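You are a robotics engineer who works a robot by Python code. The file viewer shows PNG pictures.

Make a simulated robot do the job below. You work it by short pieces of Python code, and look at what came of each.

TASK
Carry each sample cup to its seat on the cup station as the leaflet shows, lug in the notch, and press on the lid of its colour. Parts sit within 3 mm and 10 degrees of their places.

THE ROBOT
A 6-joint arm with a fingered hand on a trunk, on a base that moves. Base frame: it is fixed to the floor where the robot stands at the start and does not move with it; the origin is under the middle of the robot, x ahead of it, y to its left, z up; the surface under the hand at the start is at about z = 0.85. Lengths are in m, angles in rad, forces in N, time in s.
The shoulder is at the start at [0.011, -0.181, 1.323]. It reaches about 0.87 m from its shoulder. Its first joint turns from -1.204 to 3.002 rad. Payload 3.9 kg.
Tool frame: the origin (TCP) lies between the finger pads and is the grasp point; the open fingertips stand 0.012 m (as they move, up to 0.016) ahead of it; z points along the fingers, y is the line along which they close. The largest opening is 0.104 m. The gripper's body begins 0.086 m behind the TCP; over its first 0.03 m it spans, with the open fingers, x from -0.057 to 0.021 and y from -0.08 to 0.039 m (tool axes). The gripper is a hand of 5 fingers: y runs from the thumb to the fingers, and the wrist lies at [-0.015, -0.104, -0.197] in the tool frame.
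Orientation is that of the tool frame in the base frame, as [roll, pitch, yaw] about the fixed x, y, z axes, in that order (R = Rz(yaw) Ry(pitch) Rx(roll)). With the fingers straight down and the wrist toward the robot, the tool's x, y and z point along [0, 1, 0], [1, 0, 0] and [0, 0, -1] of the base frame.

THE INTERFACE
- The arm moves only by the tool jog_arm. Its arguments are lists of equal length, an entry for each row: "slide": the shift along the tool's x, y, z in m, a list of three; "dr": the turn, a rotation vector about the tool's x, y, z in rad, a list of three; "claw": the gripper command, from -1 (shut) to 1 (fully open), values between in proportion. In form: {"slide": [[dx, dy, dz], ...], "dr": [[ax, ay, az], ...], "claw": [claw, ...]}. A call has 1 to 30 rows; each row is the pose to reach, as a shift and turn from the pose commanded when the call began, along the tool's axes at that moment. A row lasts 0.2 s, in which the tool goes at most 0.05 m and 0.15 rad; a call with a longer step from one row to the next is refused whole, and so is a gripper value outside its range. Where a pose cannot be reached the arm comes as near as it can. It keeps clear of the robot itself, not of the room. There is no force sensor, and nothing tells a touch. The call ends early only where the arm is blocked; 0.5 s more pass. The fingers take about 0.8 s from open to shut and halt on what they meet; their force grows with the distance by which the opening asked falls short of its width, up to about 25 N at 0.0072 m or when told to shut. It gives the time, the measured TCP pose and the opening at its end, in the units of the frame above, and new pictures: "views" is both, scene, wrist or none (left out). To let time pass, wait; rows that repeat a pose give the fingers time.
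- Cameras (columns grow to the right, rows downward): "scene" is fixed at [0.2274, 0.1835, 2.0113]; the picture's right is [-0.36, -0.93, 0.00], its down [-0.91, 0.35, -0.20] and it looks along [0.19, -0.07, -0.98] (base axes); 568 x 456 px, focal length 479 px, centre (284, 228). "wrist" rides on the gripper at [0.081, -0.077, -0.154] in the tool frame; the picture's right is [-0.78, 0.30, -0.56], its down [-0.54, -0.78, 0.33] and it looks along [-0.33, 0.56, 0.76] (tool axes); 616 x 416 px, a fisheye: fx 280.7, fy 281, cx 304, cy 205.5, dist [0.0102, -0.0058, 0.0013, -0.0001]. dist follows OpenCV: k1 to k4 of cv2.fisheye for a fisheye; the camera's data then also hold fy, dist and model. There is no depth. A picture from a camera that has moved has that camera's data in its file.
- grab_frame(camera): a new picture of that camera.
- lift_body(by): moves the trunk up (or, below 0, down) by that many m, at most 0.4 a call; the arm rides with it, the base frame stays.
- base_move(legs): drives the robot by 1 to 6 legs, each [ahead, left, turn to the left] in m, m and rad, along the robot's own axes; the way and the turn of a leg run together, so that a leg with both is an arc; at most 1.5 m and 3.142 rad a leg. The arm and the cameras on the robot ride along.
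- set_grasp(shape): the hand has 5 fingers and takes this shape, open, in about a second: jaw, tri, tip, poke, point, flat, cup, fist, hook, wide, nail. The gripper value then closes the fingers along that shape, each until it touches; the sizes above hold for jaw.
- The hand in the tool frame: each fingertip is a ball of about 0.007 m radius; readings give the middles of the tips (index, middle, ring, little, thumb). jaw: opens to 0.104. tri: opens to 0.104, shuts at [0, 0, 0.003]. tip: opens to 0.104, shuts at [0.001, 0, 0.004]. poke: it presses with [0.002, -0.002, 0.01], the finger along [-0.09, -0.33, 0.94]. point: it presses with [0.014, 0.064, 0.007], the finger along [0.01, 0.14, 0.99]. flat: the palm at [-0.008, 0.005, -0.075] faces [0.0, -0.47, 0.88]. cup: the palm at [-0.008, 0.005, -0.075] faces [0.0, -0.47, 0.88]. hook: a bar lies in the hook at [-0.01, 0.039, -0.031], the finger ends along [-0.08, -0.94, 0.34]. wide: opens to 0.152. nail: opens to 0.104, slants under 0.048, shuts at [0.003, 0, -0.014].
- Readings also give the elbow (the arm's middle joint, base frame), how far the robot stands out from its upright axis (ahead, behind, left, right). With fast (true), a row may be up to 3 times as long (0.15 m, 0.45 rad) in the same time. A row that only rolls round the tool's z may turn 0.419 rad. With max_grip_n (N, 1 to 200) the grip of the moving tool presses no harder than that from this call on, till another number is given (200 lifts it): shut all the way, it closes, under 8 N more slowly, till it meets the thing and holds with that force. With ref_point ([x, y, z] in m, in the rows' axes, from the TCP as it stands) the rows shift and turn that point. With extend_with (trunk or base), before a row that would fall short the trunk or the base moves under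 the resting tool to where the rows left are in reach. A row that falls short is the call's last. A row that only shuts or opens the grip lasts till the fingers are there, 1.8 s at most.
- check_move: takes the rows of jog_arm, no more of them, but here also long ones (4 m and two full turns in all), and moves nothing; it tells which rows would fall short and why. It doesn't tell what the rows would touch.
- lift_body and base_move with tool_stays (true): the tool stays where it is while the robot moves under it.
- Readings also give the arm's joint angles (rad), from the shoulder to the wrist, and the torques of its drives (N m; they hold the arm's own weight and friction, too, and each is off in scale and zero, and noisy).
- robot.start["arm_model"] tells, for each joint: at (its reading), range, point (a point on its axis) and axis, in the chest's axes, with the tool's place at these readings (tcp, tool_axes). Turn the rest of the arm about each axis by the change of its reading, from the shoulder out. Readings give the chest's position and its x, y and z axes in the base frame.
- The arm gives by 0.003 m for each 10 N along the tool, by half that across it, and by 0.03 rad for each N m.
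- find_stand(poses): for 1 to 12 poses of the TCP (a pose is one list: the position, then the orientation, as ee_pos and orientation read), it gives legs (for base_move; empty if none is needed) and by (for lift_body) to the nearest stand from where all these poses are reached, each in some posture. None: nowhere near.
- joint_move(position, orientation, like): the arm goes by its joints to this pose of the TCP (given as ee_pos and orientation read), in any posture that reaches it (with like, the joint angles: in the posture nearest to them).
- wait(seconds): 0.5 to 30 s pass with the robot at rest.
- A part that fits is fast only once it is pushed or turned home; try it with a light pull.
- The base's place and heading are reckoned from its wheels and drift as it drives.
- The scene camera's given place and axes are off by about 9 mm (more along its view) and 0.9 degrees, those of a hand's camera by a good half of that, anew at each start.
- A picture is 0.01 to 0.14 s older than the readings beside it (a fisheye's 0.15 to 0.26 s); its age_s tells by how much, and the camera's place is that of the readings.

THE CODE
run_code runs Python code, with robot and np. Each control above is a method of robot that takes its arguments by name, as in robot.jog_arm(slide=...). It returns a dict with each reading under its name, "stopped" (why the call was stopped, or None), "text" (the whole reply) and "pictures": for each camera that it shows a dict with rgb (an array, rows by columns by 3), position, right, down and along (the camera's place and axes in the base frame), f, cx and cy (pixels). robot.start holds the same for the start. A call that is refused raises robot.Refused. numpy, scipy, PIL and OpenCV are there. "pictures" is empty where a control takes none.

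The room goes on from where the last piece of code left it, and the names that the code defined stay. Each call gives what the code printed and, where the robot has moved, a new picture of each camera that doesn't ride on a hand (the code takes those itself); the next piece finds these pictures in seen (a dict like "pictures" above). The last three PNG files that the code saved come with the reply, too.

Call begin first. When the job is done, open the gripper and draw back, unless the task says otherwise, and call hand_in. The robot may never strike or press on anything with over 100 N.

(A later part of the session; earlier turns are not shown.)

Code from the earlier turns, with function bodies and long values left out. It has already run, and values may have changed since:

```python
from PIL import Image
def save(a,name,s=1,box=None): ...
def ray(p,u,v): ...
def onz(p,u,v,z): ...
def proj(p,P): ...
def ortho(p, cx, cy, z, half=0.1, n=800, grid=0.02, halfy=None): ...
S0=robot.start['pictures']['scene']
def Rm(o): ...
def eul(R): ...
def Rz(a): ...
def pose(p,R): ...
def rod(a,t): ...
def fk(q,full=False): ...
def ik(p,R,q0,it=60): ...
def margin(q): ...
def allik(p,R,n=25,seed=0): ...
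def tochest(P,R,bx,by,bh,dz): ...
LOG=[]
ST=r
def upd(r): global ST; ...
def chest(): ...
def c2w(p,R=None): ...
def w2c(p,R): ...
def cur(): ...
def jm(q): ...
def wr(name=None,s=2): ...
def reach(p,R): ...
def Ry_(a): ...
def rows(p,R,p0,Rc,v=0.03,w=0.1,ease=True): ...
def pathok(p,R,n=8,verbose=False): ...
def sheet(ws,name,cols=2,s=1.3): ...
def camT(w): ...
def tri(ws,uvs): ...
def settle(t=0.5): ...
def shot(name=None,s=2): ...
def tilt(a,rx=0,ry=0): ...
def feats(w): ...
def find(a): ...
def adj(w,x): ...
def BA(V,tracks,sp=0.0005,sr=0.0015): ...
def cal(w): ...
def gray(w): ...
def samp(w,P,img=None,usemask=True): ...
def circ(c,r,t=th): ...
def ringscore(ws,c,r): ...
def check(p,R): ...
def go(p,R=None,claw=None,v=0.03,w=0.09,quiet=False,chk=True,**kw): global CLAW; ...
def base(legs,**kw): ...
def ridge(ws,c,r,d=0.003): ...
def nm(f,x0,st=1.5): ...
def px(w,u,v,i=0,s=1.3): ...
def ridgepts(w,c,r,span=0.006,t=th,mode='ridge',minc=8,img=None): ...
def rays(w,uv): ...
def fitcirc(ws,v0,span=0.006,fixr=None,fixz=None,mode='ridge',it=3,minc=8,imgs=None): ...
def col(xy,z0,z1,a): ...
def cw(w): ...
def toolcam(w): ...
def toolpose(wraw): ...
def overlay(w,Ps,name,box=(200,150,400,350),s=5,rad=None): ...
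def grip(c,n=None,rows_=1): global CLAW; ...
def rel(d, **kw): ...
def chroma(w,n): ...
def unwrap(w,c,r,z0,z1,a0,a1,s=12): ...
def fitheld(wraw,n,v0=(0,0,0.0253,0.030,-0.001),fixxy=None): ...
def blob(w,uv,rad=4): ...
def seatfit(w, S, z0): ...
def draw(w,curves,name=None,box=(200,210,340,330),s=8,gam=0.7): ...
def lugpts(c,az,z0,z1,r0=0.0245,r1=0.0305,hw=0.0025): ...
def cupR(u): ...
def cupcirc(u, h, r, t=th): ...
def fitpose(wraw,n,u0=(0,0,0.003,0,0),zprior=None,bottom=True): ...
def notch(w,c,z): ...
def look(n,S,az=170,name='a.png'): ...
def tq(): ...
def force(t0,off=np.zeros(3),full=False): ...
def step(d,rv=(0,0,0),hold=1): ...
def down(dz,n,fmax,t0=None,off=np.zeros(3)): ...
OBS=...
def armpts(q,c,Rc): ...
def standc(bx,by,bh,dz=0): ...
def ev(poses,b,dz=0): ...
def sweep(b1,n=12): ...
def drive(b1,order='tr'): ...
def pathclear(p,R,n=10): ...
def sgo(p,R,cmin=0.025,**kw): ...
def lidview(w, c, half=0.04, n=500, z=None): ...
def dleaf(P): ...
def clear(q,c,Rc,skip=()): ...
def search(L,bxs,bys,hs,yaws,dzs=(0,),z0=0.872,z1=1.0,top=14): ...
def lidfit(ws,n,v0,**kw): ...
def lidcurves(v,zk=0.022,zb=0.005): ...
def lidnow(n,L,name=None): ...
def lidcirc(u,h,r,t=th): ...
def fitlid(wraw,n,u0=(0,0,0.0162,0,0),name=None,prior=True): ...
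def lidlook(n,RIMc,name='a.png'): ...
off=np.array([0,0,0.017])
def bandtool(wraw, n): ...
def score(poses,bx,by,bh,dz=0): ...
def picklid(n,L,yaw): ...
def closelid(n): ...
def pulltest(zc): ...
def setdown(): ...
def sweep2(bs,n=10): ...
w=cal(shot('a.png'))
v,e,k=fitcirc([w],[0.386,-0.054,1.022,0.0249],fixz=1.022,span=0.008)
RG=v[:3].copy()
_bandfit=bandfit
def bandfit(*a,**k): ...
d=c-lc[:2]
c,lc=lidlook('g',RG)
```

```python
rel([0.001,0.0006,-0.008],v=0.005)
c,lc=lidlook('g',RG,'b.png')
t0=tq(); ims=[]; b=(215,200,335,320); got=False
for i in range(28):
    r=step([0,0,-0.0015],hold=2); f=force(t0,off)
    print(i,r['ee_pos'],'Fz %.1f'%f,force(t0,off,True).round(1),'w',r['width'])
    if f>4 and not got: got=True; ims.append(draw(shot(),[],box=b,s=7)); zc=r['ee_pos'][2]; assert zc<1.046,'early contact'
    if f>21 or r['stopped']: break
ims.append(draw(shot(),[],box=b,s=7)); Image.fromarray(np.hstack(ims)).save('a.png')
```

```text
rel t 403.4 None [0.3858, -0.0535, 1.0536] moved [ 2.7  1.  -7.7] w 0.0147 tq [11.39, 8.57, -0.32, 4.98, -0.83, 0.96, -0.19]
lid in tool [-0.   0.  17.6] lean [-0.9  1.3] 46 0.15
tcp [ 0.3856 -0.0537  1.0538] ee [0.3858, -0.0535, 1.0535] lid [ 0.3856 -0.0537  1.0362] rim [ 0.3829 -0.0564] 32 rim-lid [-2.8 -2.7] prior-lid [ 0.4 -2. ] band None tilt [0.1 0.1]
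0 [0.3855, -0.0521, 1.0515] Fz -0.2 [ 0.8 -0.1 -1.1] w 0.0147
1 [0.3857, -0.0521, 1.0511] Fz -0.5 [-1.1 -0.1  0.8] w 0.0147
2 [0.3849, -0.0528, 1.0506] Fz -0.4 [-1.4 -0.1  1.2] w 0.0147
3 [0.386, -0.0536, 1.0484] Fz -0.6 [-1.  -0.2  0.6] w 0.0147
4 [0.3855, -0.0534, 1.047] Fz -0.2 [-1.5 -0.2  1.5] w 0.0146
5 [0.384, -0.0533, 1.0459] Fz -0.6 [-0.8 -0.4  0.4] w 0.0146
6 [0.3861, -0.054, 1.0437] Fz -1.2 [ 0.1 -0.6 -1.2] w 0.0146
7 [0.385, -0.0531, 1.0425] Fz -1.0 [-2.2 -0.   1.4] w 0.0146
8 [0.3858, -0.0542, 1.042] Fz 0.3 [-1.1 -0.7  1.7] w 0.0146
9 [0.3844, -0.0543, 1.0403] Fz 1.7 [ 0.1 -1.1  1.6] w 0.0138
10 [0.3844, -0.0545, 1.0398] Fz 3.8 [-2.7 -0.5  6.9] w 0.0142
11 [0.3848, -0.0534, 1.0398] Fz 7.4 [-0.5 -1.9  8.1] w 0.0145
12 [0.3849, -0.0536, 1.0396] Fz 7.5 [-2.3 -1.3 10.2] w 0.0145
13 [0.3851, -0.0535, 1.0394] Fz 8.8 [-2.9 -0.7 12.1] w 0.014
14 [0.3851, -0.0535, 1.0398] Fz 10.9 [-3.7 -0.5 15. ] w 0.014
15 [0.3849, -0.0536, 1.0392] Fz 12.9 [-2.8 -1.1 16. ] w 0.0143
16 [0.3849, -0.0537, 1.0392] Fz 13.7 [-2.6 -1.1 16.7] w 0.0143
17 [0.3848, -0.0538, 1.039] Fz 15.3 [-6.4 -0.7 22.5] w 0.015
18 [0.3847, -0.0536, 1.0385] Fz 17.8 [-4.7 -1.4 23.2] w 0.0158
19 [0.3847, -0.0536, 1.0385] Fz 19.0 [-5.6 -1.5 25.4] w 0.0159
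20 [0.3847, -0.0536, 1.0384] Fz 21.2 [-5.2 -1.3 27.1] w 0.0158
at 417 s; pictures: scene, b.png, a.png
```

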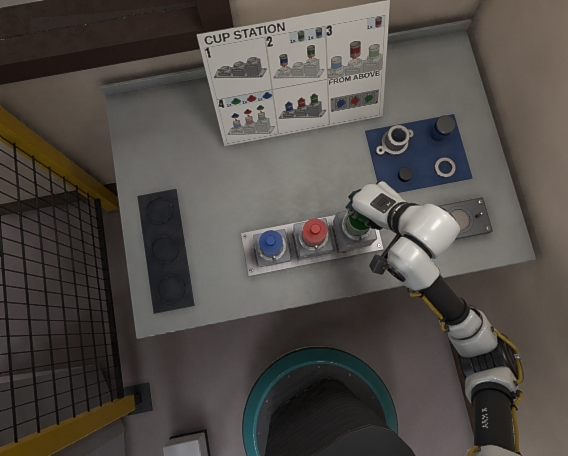

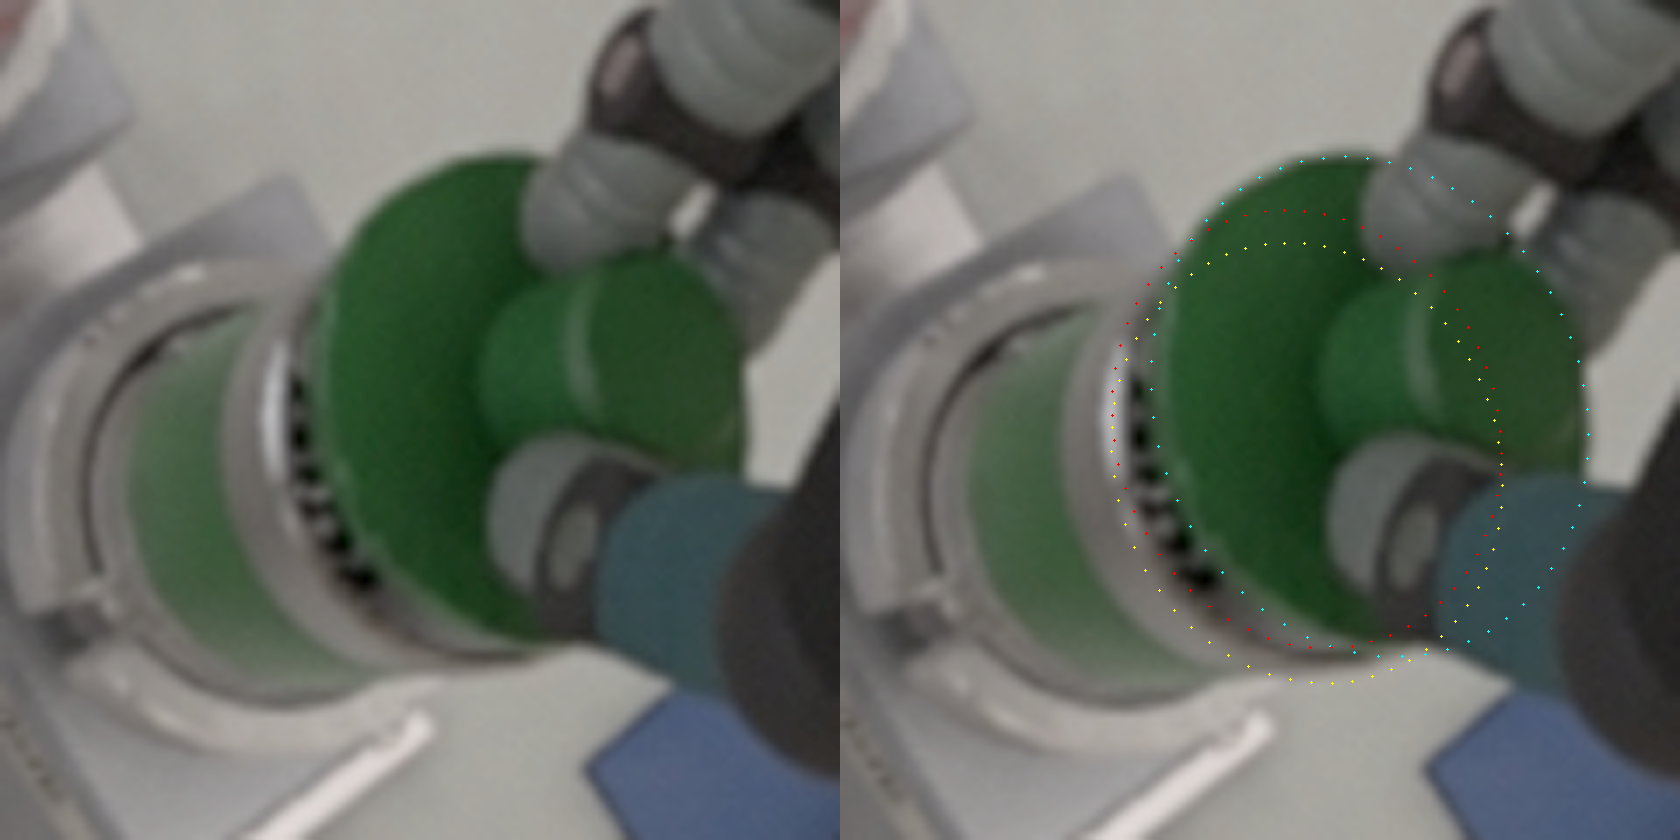

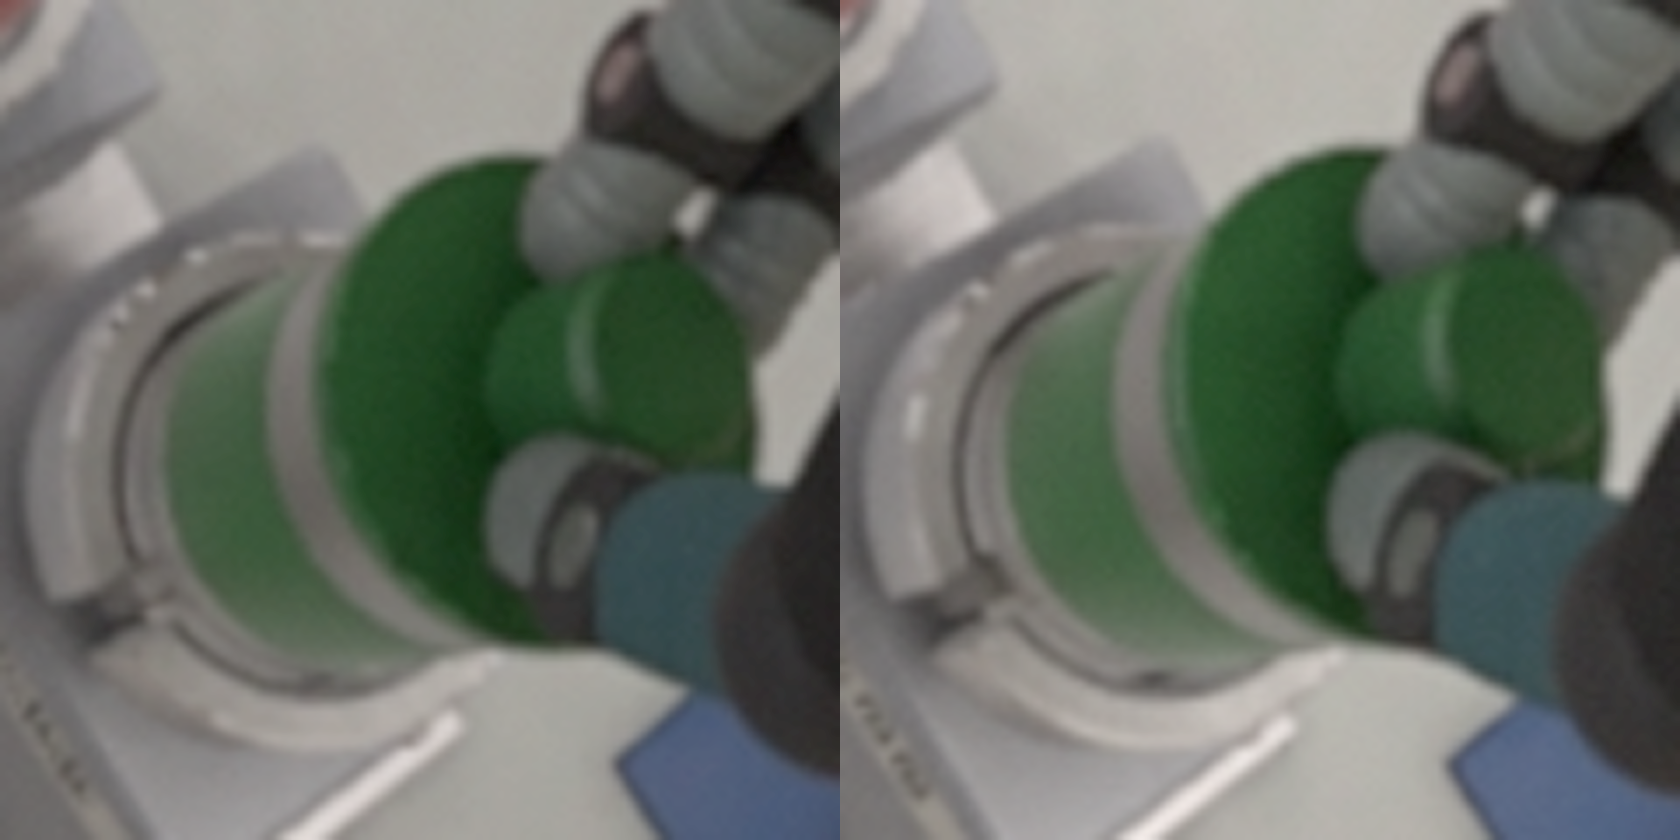

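```python
pulltest(1.0395)
```

```text
0 [0.3848, -0.0537, 1.0385] Fz 14.3 w 0.0158
1 [0.3849, -0.0538, 1.0386] Fz 7.1 w 0.0157
2 [0.3849, -0.0538, 1.0389] Fz 3.5 w 0.0157
3 [0.385, -0.0536, 1.0388] Fz 1.7 w 0.0157
4 [0.3847, -0.0536, 1.0391] Fz 0.8 w 0.0153
5 [0.3862, -0.0541, 1.0391] Fz -0.8 w 0.0152
6 [0.3848, -0.0536, 1.04] Fz -2.8 w 0.0148
7 [0.3858, -0.0538, 1.0426] Fz -2.5 w 0.0148
8 [0.3857, -0.0536, 1.046] Fz -2.5 w 0.0148
at 425 s; pictures: scene, a.png
```

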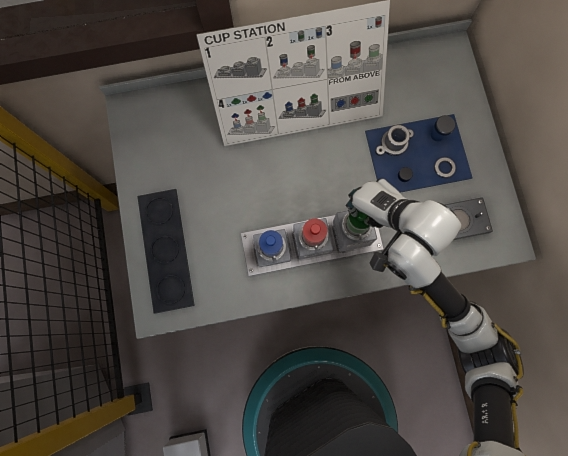

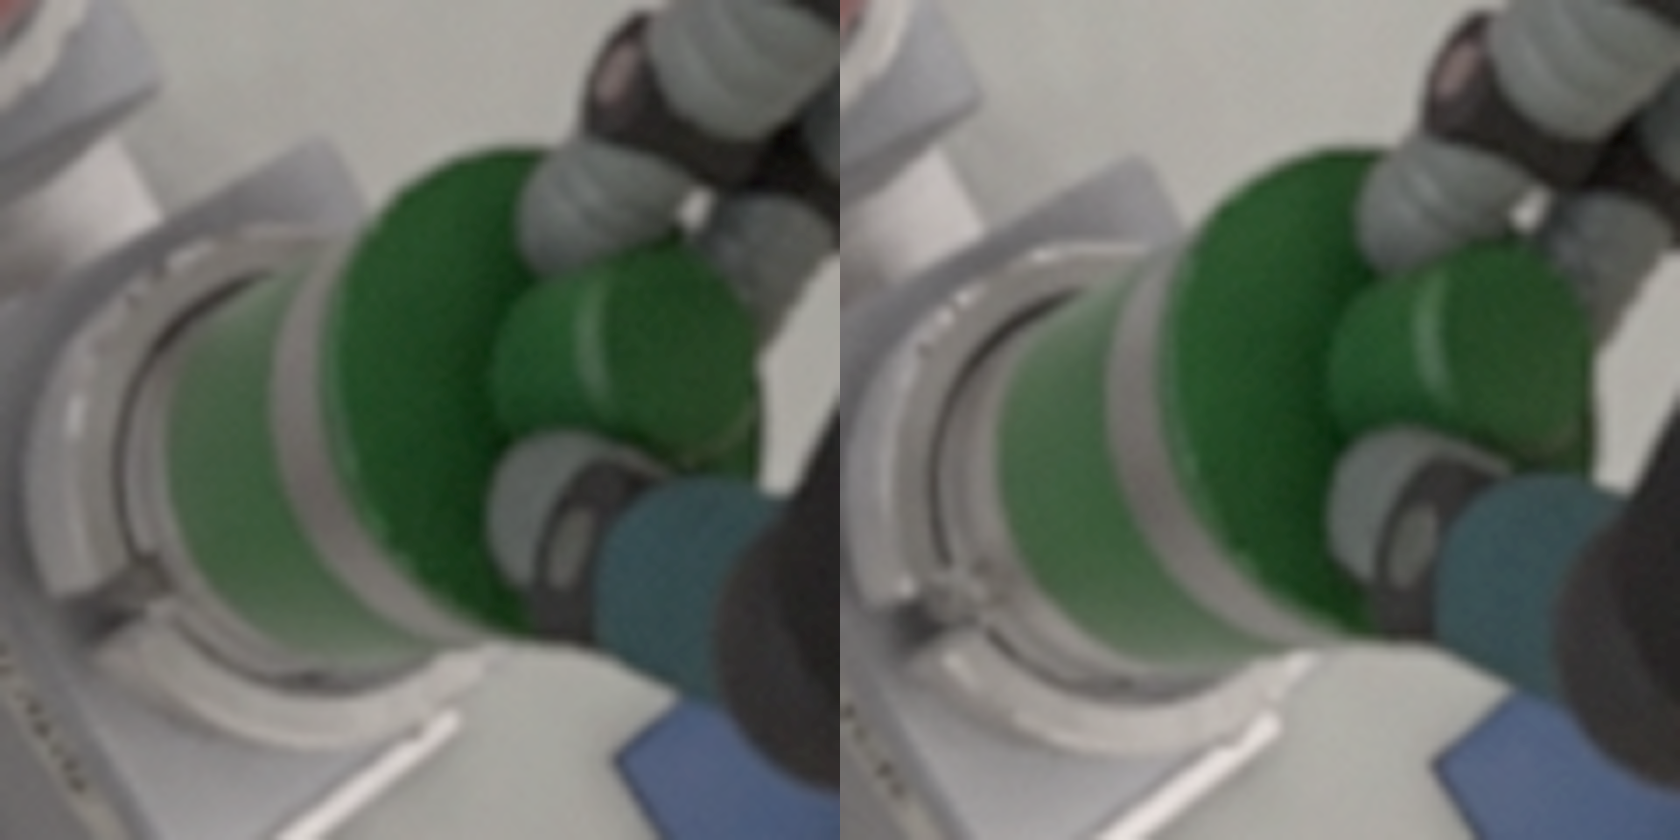

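```python
setdown()
OBS['green']=(0.385,-0.054,1.047,0.028)
F_=[shot()]
for P,R in (([0.47,-0.03,1.11],Ry_(15)),([0.47,0.03,1.10],Ry_(45)),([0.43,0.03,1.11],tilt(35,-22,0))):
    try: sgo(P,R); F_.append(shot())
    except Exception as e: print(e)
FA=[cal(w) for w in F_]
for n,c in (('b',[0.4215,0.144,0.955]),('r',[0.403,0.045,0.990]),('g',[0.385,-0.054,1.026])):
    print(n,lidfit(FA,n,[*c,0.027]))
sheet(F_,'a.png')
```

```text
0 [0.3855, -0.0545, 1.0446] Fz -2.2 [-1.5  0.2 -0.4] w 0.0148
1 [0.3862, -0.0535, 1.0421] Fz -3.1 [-0.4  0.  -2.6] w 0.0148
2 [0.3853, -0.0528, 1.0402] Fz -2.5 [ 0.  -0.1 -2.5] w 0.0149
3 [0.385, -0.0529, 1.0397] Fz -1.0 [-0.2 -0.5 -0.7] w 0.0151
4 [0.384, -0.0537, 1.0395] Fz 1.4 [-2.1 -1.   3.9] w 0.0155
5 [0.3838, -0.0534, 1.0391] Fz 3.7 [-1.  -1.3  5. ] w 0.0156
6 [0.3853, -0.054, 1.0385] Fz 7.3 [-2.1 -1.4  9.7] w 0.0157
7 [0.3851, -0.0538, 1.0384] Fz 7.5 [-3.8 -1.3 11.8] w 0.0164
8 [0.385, -0.0538, 1.0383] Fz 10.8 [-2.6 -1.2 13.8] w 0.0167
1.7518463519606815 [0.3857, -0.0536, 1.0387]
grip 432.3 None w 0.0275 [[0.0096, 0.0196, 0.0016], [-0.0086, 0.0191, 0.003], [-0.0251, -0.0044, -0.0662], [-0.0377, -0.006, -0.0712], [-0.0008, -0.0203, 0.0019]] [0.3859, -0.0531, 1.0375]
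grip 433.5 None w 0.0463 [[0.0085, 0.0292, 0.0039], [-0.0095, 0.0284, 0.0029], [-0.0244, -0.0052, -0.0563], [-0.0357, -0.008, -0.0624], [-0.0006, -0.0314, 0.003]] [0.3843, -0.0532, 1.0363]
rel t 435.7 None [0.3856, -0.0543, 1.111] moved [ 1.3 -1.1 74.7] w 0.0458 tq [12.06, 8.2, -0.22, 4.03, -0.75, 0.91, -0.22]
clear (0.125, 'fore', 'green')
t 438.4 pos [0.4699, -0.0298, 1.11] err [-0.1  0.2  0. ] deg [0.17 0.01 0.2 ] w 0.0458 q [0.688, 0.358, 0.0, 1.738, 0.421, -1.763, 0.0]
clear (0.119, 'fore', 'green')
t 441.0 pos [0.47, 0.0307, 1.0996] err [ 0.   0.7 -0.4] deg [-0.1   0.02 -0.3 ] w 0.0458 q [0.756, 0.295, 0.0, 1.634, 0.654, -1.806, -0.398]
clear (0.117, 'palm', 'green')
t 443.6 pos [0.4304, 0.0305, 1.1097] err [ 0.4  0.5 -0.3] deg [-0.05  0.06  0.31] w 0.0458 q [0.346, 0.548, 0.0, 2.082, 0.812, -1.302, -0.063]
b (array([0.4216986 , 0.14278646, 0.95336522, 0.02710695]), np.float64(0.49), [60, 60, 60, 60])
r (array([0.40321075, 0.0438592 , 0.98954625, 0.0269318 ]), np.float64(0.51), [60, 60, 60, 60])
g (array([ 0.38564778, -0.05497772,  1.02476389,  0.02690919]), np.float64(0.49), [60, 60, 44, 35])
at 444 s; pictures: scene, a.png
```

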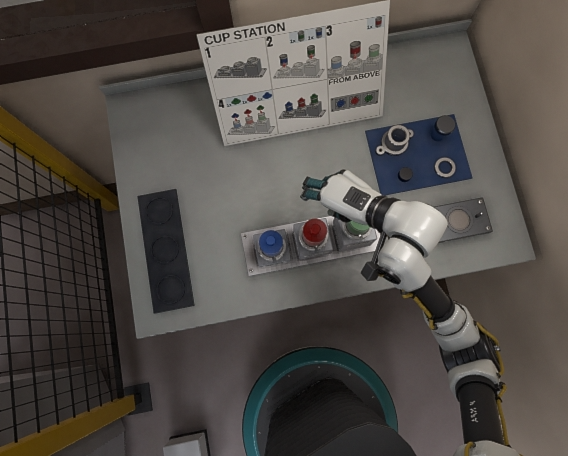

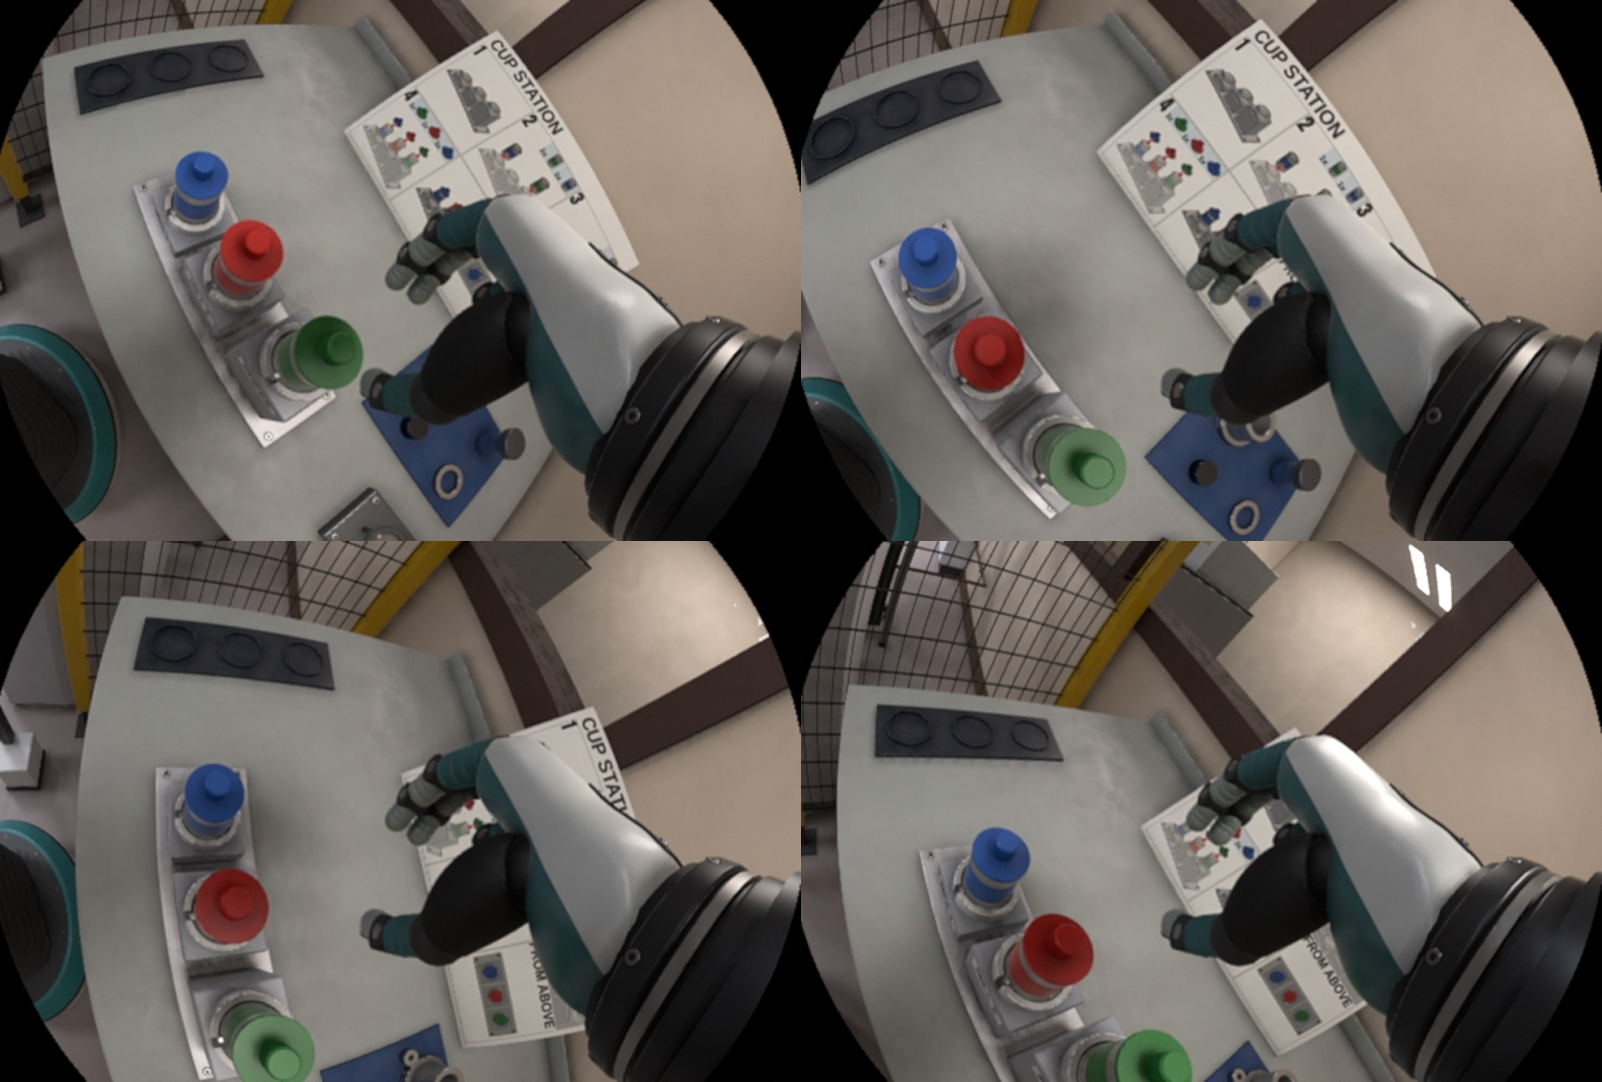

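```python
sgo([0.47,-0.05,1.12],Ry_(30))
for P,R in (([0.47,-0.17,1.10],tilt(40,-10,0)),):
    print(pathclear(P,R)); sgo(P,R)
for P,R in (([0.48,-0.18,1.0],tilt(40,-15,0)),([0.49,-0.17,0.98],tilt(40,-25,0)),([0.49,-0.16,0.98],tilt(45,-25,15))):
    print(P,pathclear(P,R),check(P,R)[:60])
```

```text
clear (0.117, 'palm', 'green')
t 446.1 pos [0.4695, -0.0503, 1.1193] err [-0.5 -0.3 -0.7] deg [ 0.44 -0.18 -0.08] w 0.0458 q [0.717, 0.497, 0.0, 1.686, 0.716, -1.749, -0.185]
(0.137, 'fore', 'green')
clear (0.137, 'fore', 'green')
t 448.1 pos [0.4697, -0.1693, 1.1006] err [-0.3  0.7  0.6] deg [-0.18 -0.23 -0.22] w 0.0458 q [0.579, 0.908, 0.0, 1.484, 1.29, -1.382, -0.525]
[0.48, -0.18, 1.0] (0.113, 'cam', 'green') every row is in reach
fingertips at the last pose, as now be
[0.49, -0.17, 0.98] (0.098, 'cam', 'green') every row is in reach
fingertips at the last pose, as now be
[0.49, -0.16, 0.98] (0.108, 'w2', 'wall') every row is in reach
fingertips at the last pose, as now be
at 448 s; pictures: scene
```

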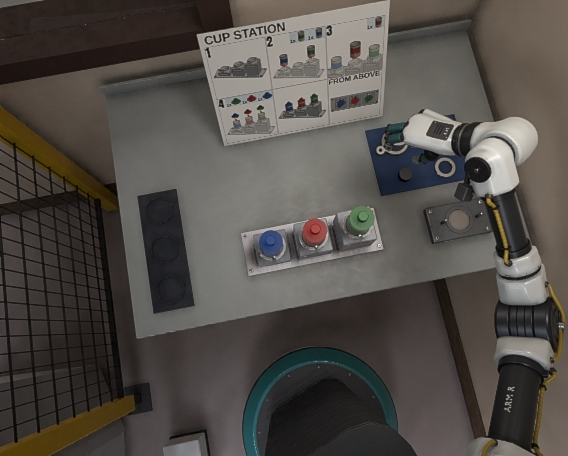

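```python
sgo([0.49,-0.17,0.985],tilt(40,-25,0),v=0.025)
w=cal(shot('a.png'))
sheet([lidview(w,c,0.06,550) for c in ([0.4217,0.143,0.935],[0.4032,0.044,0.97],[0.3856,-0.055,1.005])],'b.png',3,1)
```

```text
clear (0.1, 'cam', 'green')
t 450.1 pos [0.4883, -0.1713, 0.9857] err [-1.7 -1.3  0.7] deg [-0.14  0.16  0.12] w 0.0458 q [0.419, 0.85, 0.0, 1.23, 1.592, -1.011, -0.96]
at 451 s; pictures: scene, a.png, b.png
```

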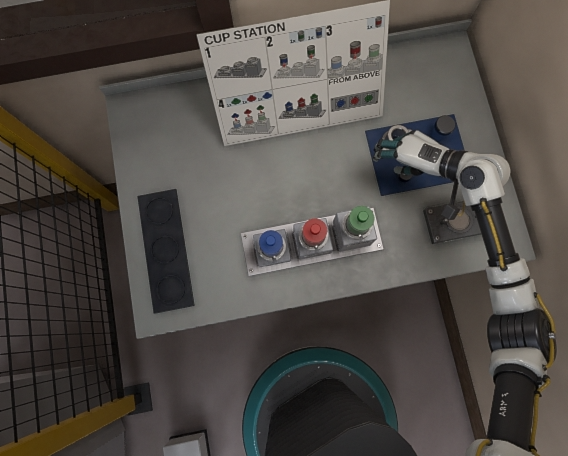

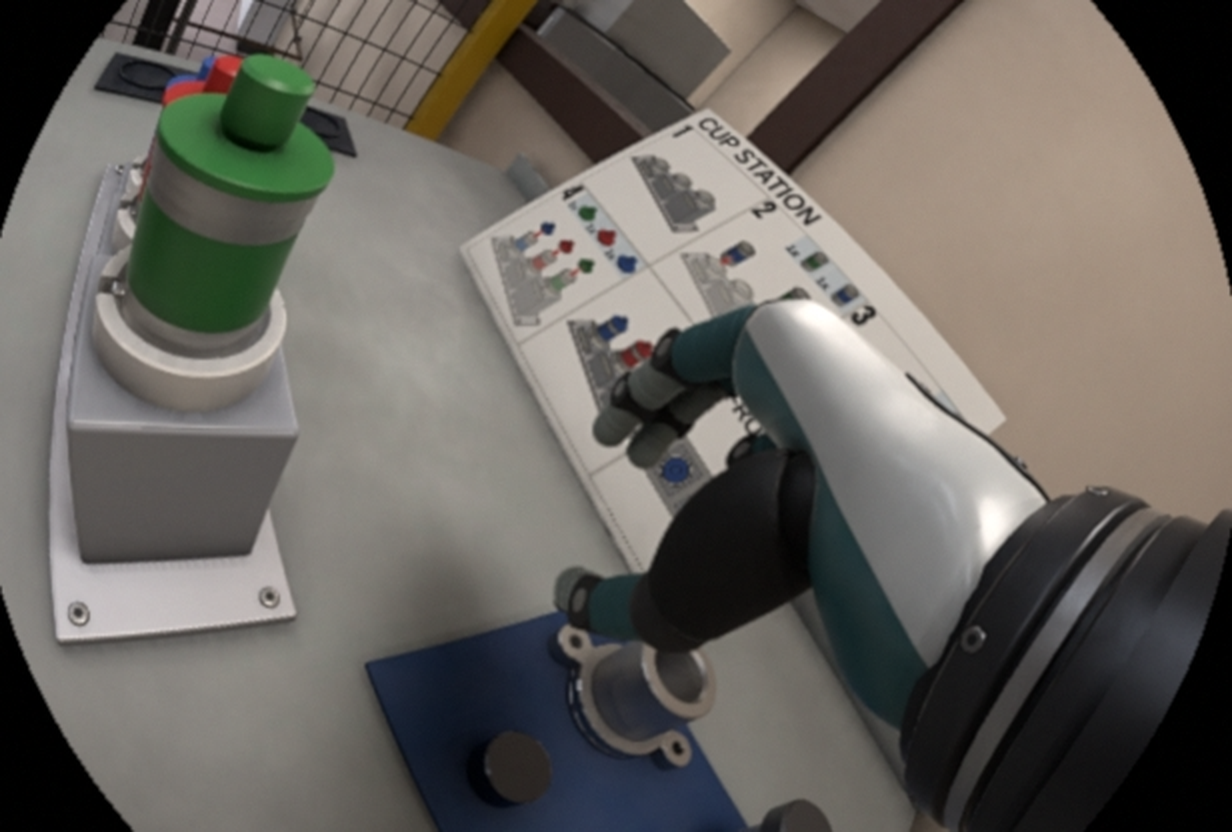

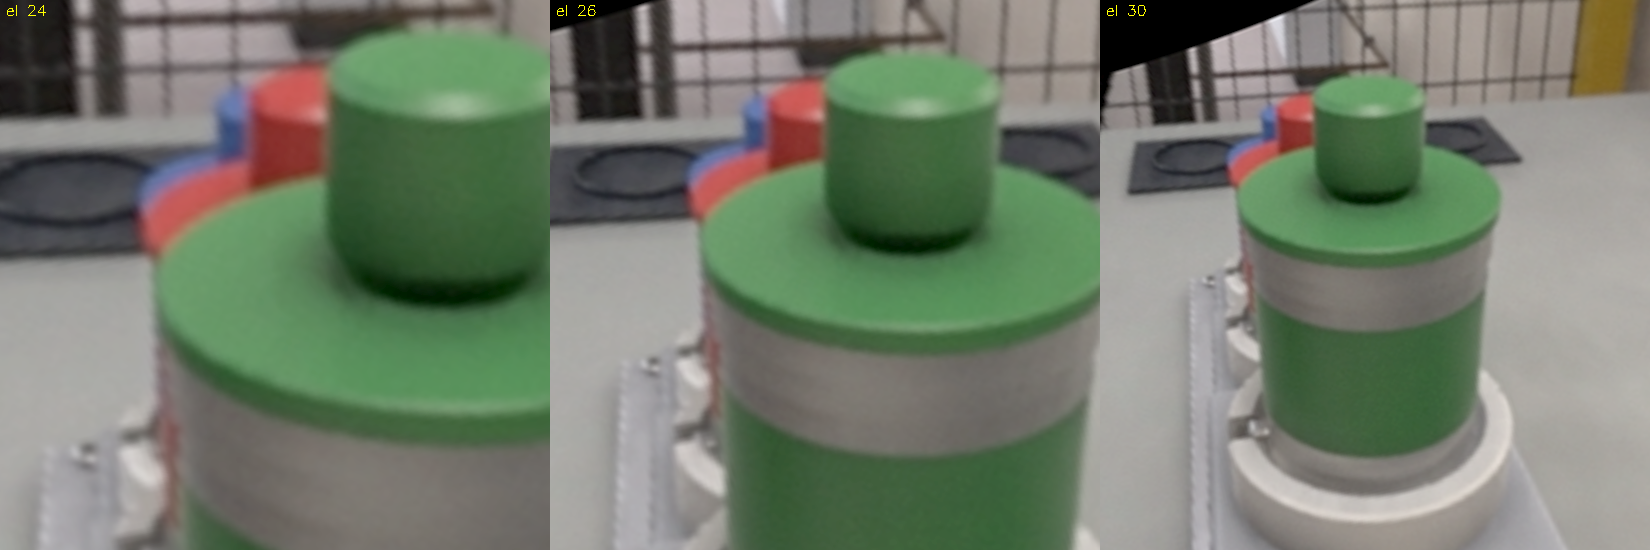

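```python
sgo([0.47,-0.17,1.12],tilt(35,-10,0))
sgo([0.50,-0.15,1.19],tilt(25,-15,0),claw=1.0)
settle(2); w=wr('b.png')
sc=robot.grab_frame(camera='scene')['pictures']['scene']
save(np.vstack([S0['rgb'][20:340,90:550],sc['rgb'][20:340,90:550]]),'a.png',2.6); print(ST['text'])
```

```text
clear (0.102, 'cam', 'green')
t 452.5 pos [0.4727, -0.1704, 1.1206] err [ 2.7 -0.4  0.6] deg [ 0.24 -0.05 -0.1 ] w 0.0458 q [0.586, 0.918, 0.0, 1.534, 1.243, -1.377, -0.4]
clear (0.156, 'upper', 'wall')
t 454.4 pos [0.4982, -0.1487, 1.1887] err [-1.8  1.3 -1.3] deg [-0.16  0.07  0.39] w 0.1032 q [0.719, 0.833, 0.0, 1.602, 1.037, -1.417, -0.178]
time_s: 456.4
ee_pos: [0.4981, -0.1484, 1.1886]
orientation: [2.882, 0.002, 2.014]
width: 0.1032
shape: tri
fingertips: [[0.0075, 0.0571, 0.0032], [-0.008, 0.0587, 0.004], [-0.0256, -0.0079, -0.0552], [-0.0357, -0.008, -0.0624], [0.0002, -0.0585, 0.0019]]
joint angles: [0.717, 0.833, 0.0, 1.604, 1.035, -1.417, -0.178]
joint torques: [14.66, 9.78, -0.2, 4.35, -0.49, 1.01, -0.12]
elbow: [0.1117, -0.1889, 1.1725]
trunk travel left (down, up): [-0.425, 0.032]
robot x, y, heading: [-0.1417, 0.197, 0.171]
stands out: [0.643, 0.317, 0.289, 0.547]
chest position: [-0.1677, 0.1868, 1.3232]
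chest axes: [[0.9845, 0.1754, -0.0045], [-0.1754, 0.9845, 0.0038], [0.0051, -0.003, 1.0]]
at 456 s; pictures: scene, b.png, a.png
```

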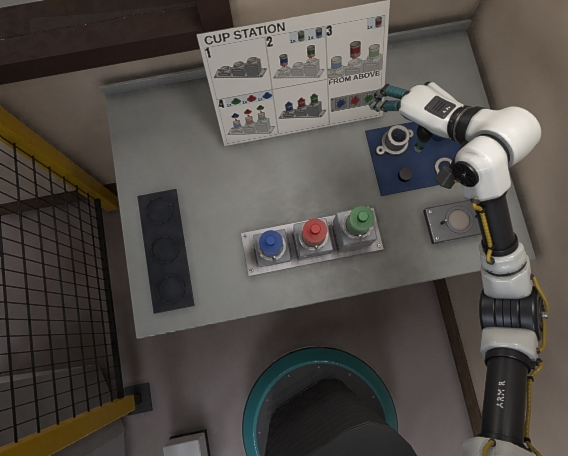

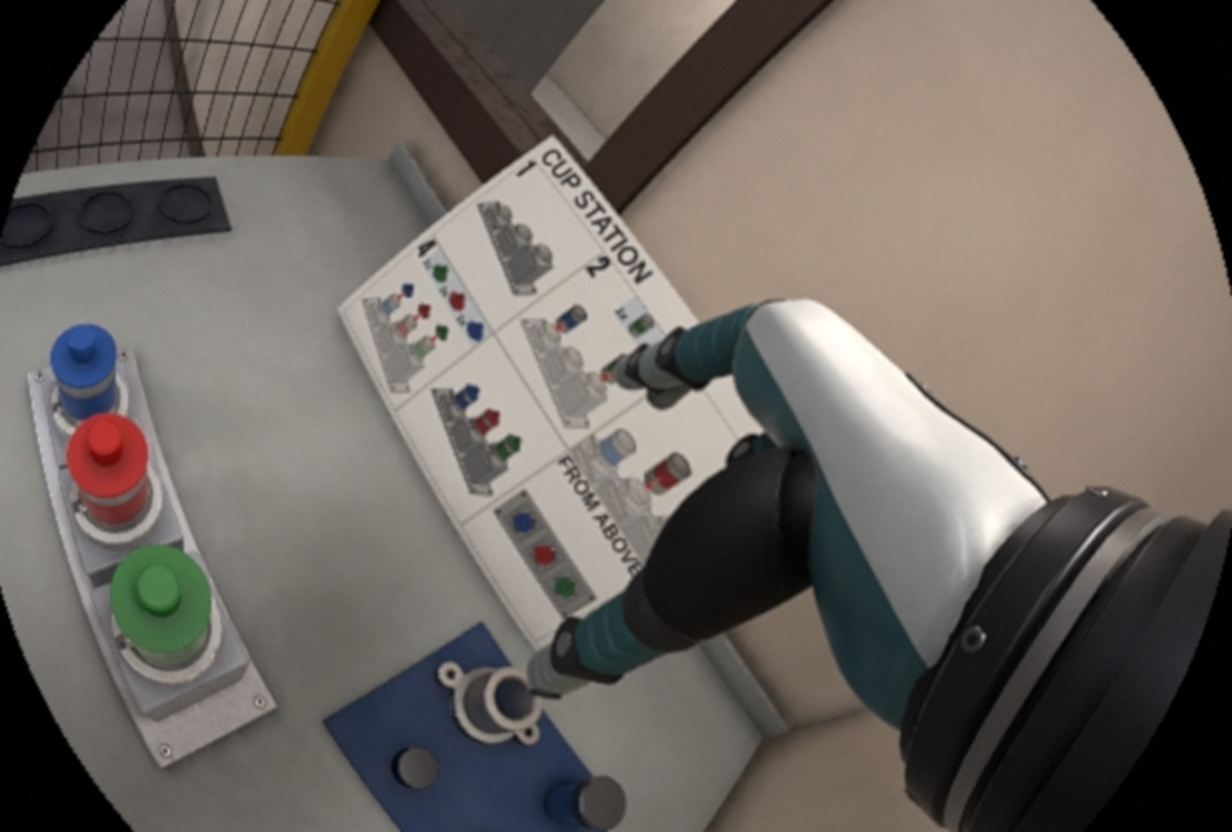

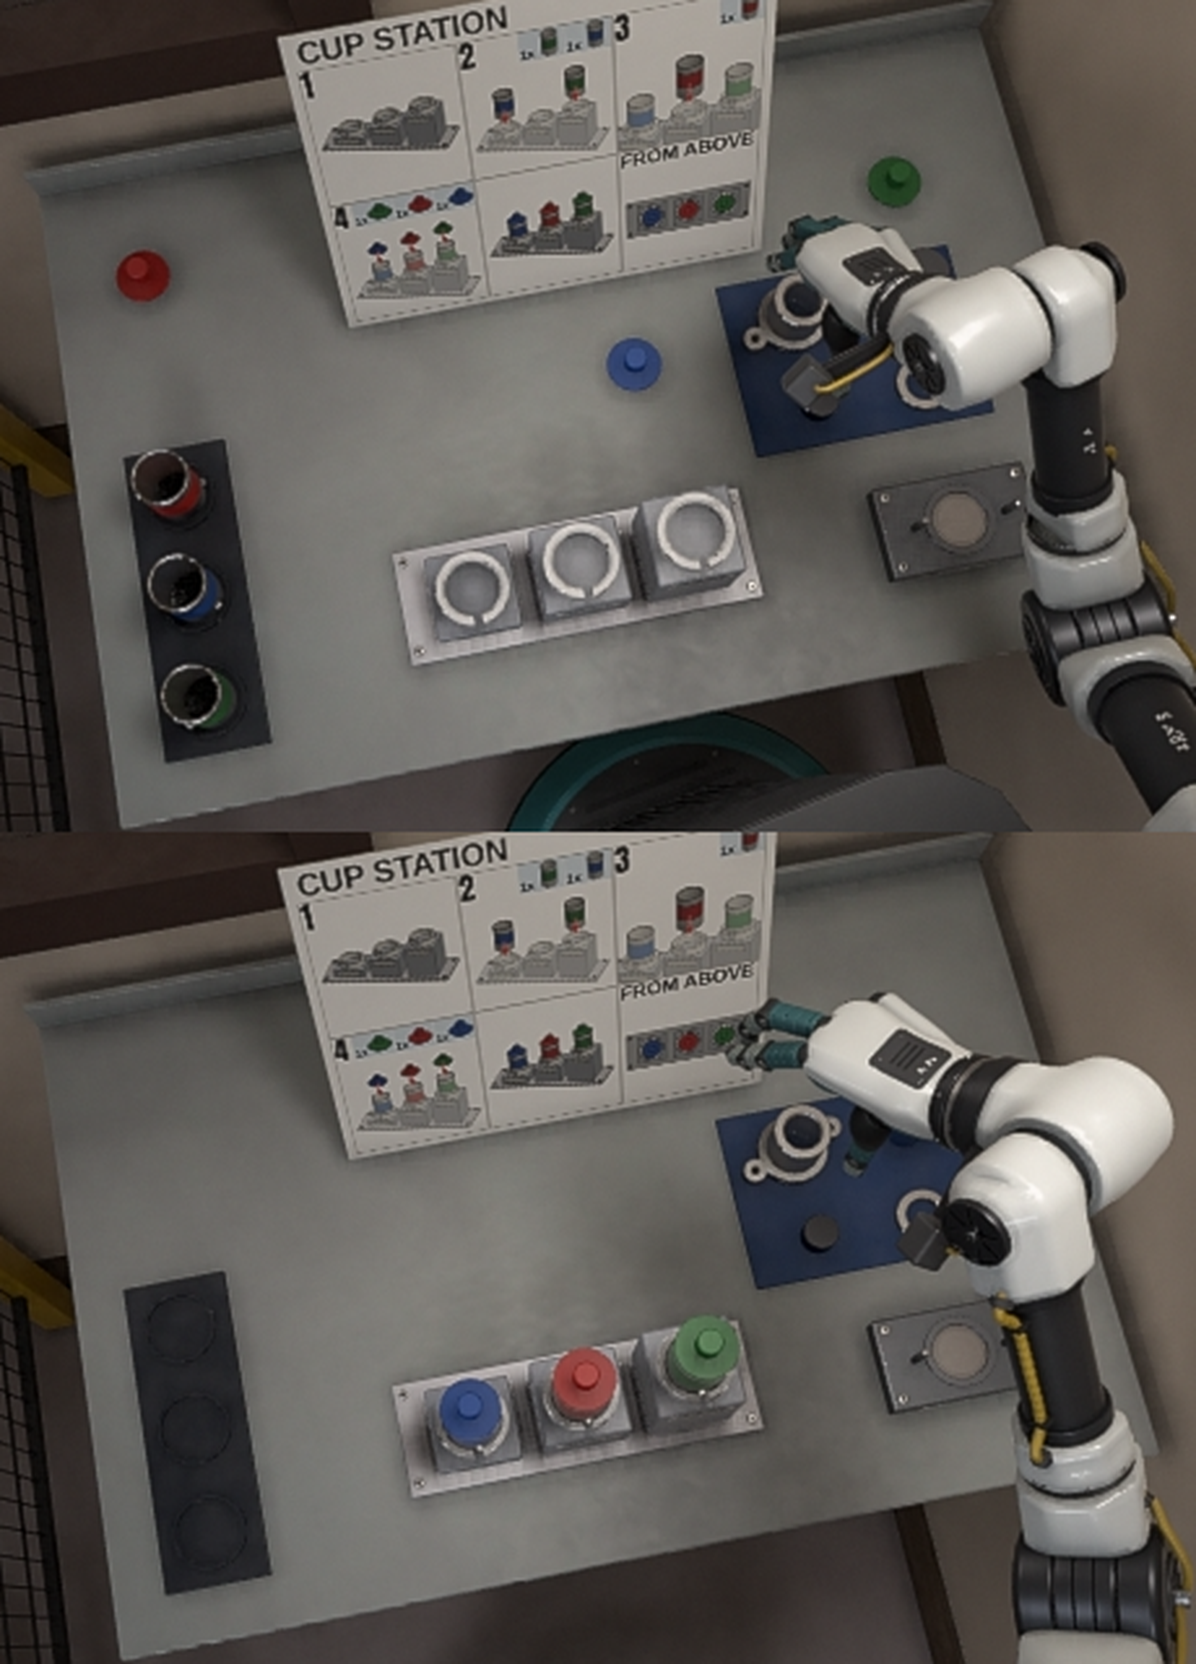

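Request:
hand_in()

```text
Handed in.
```

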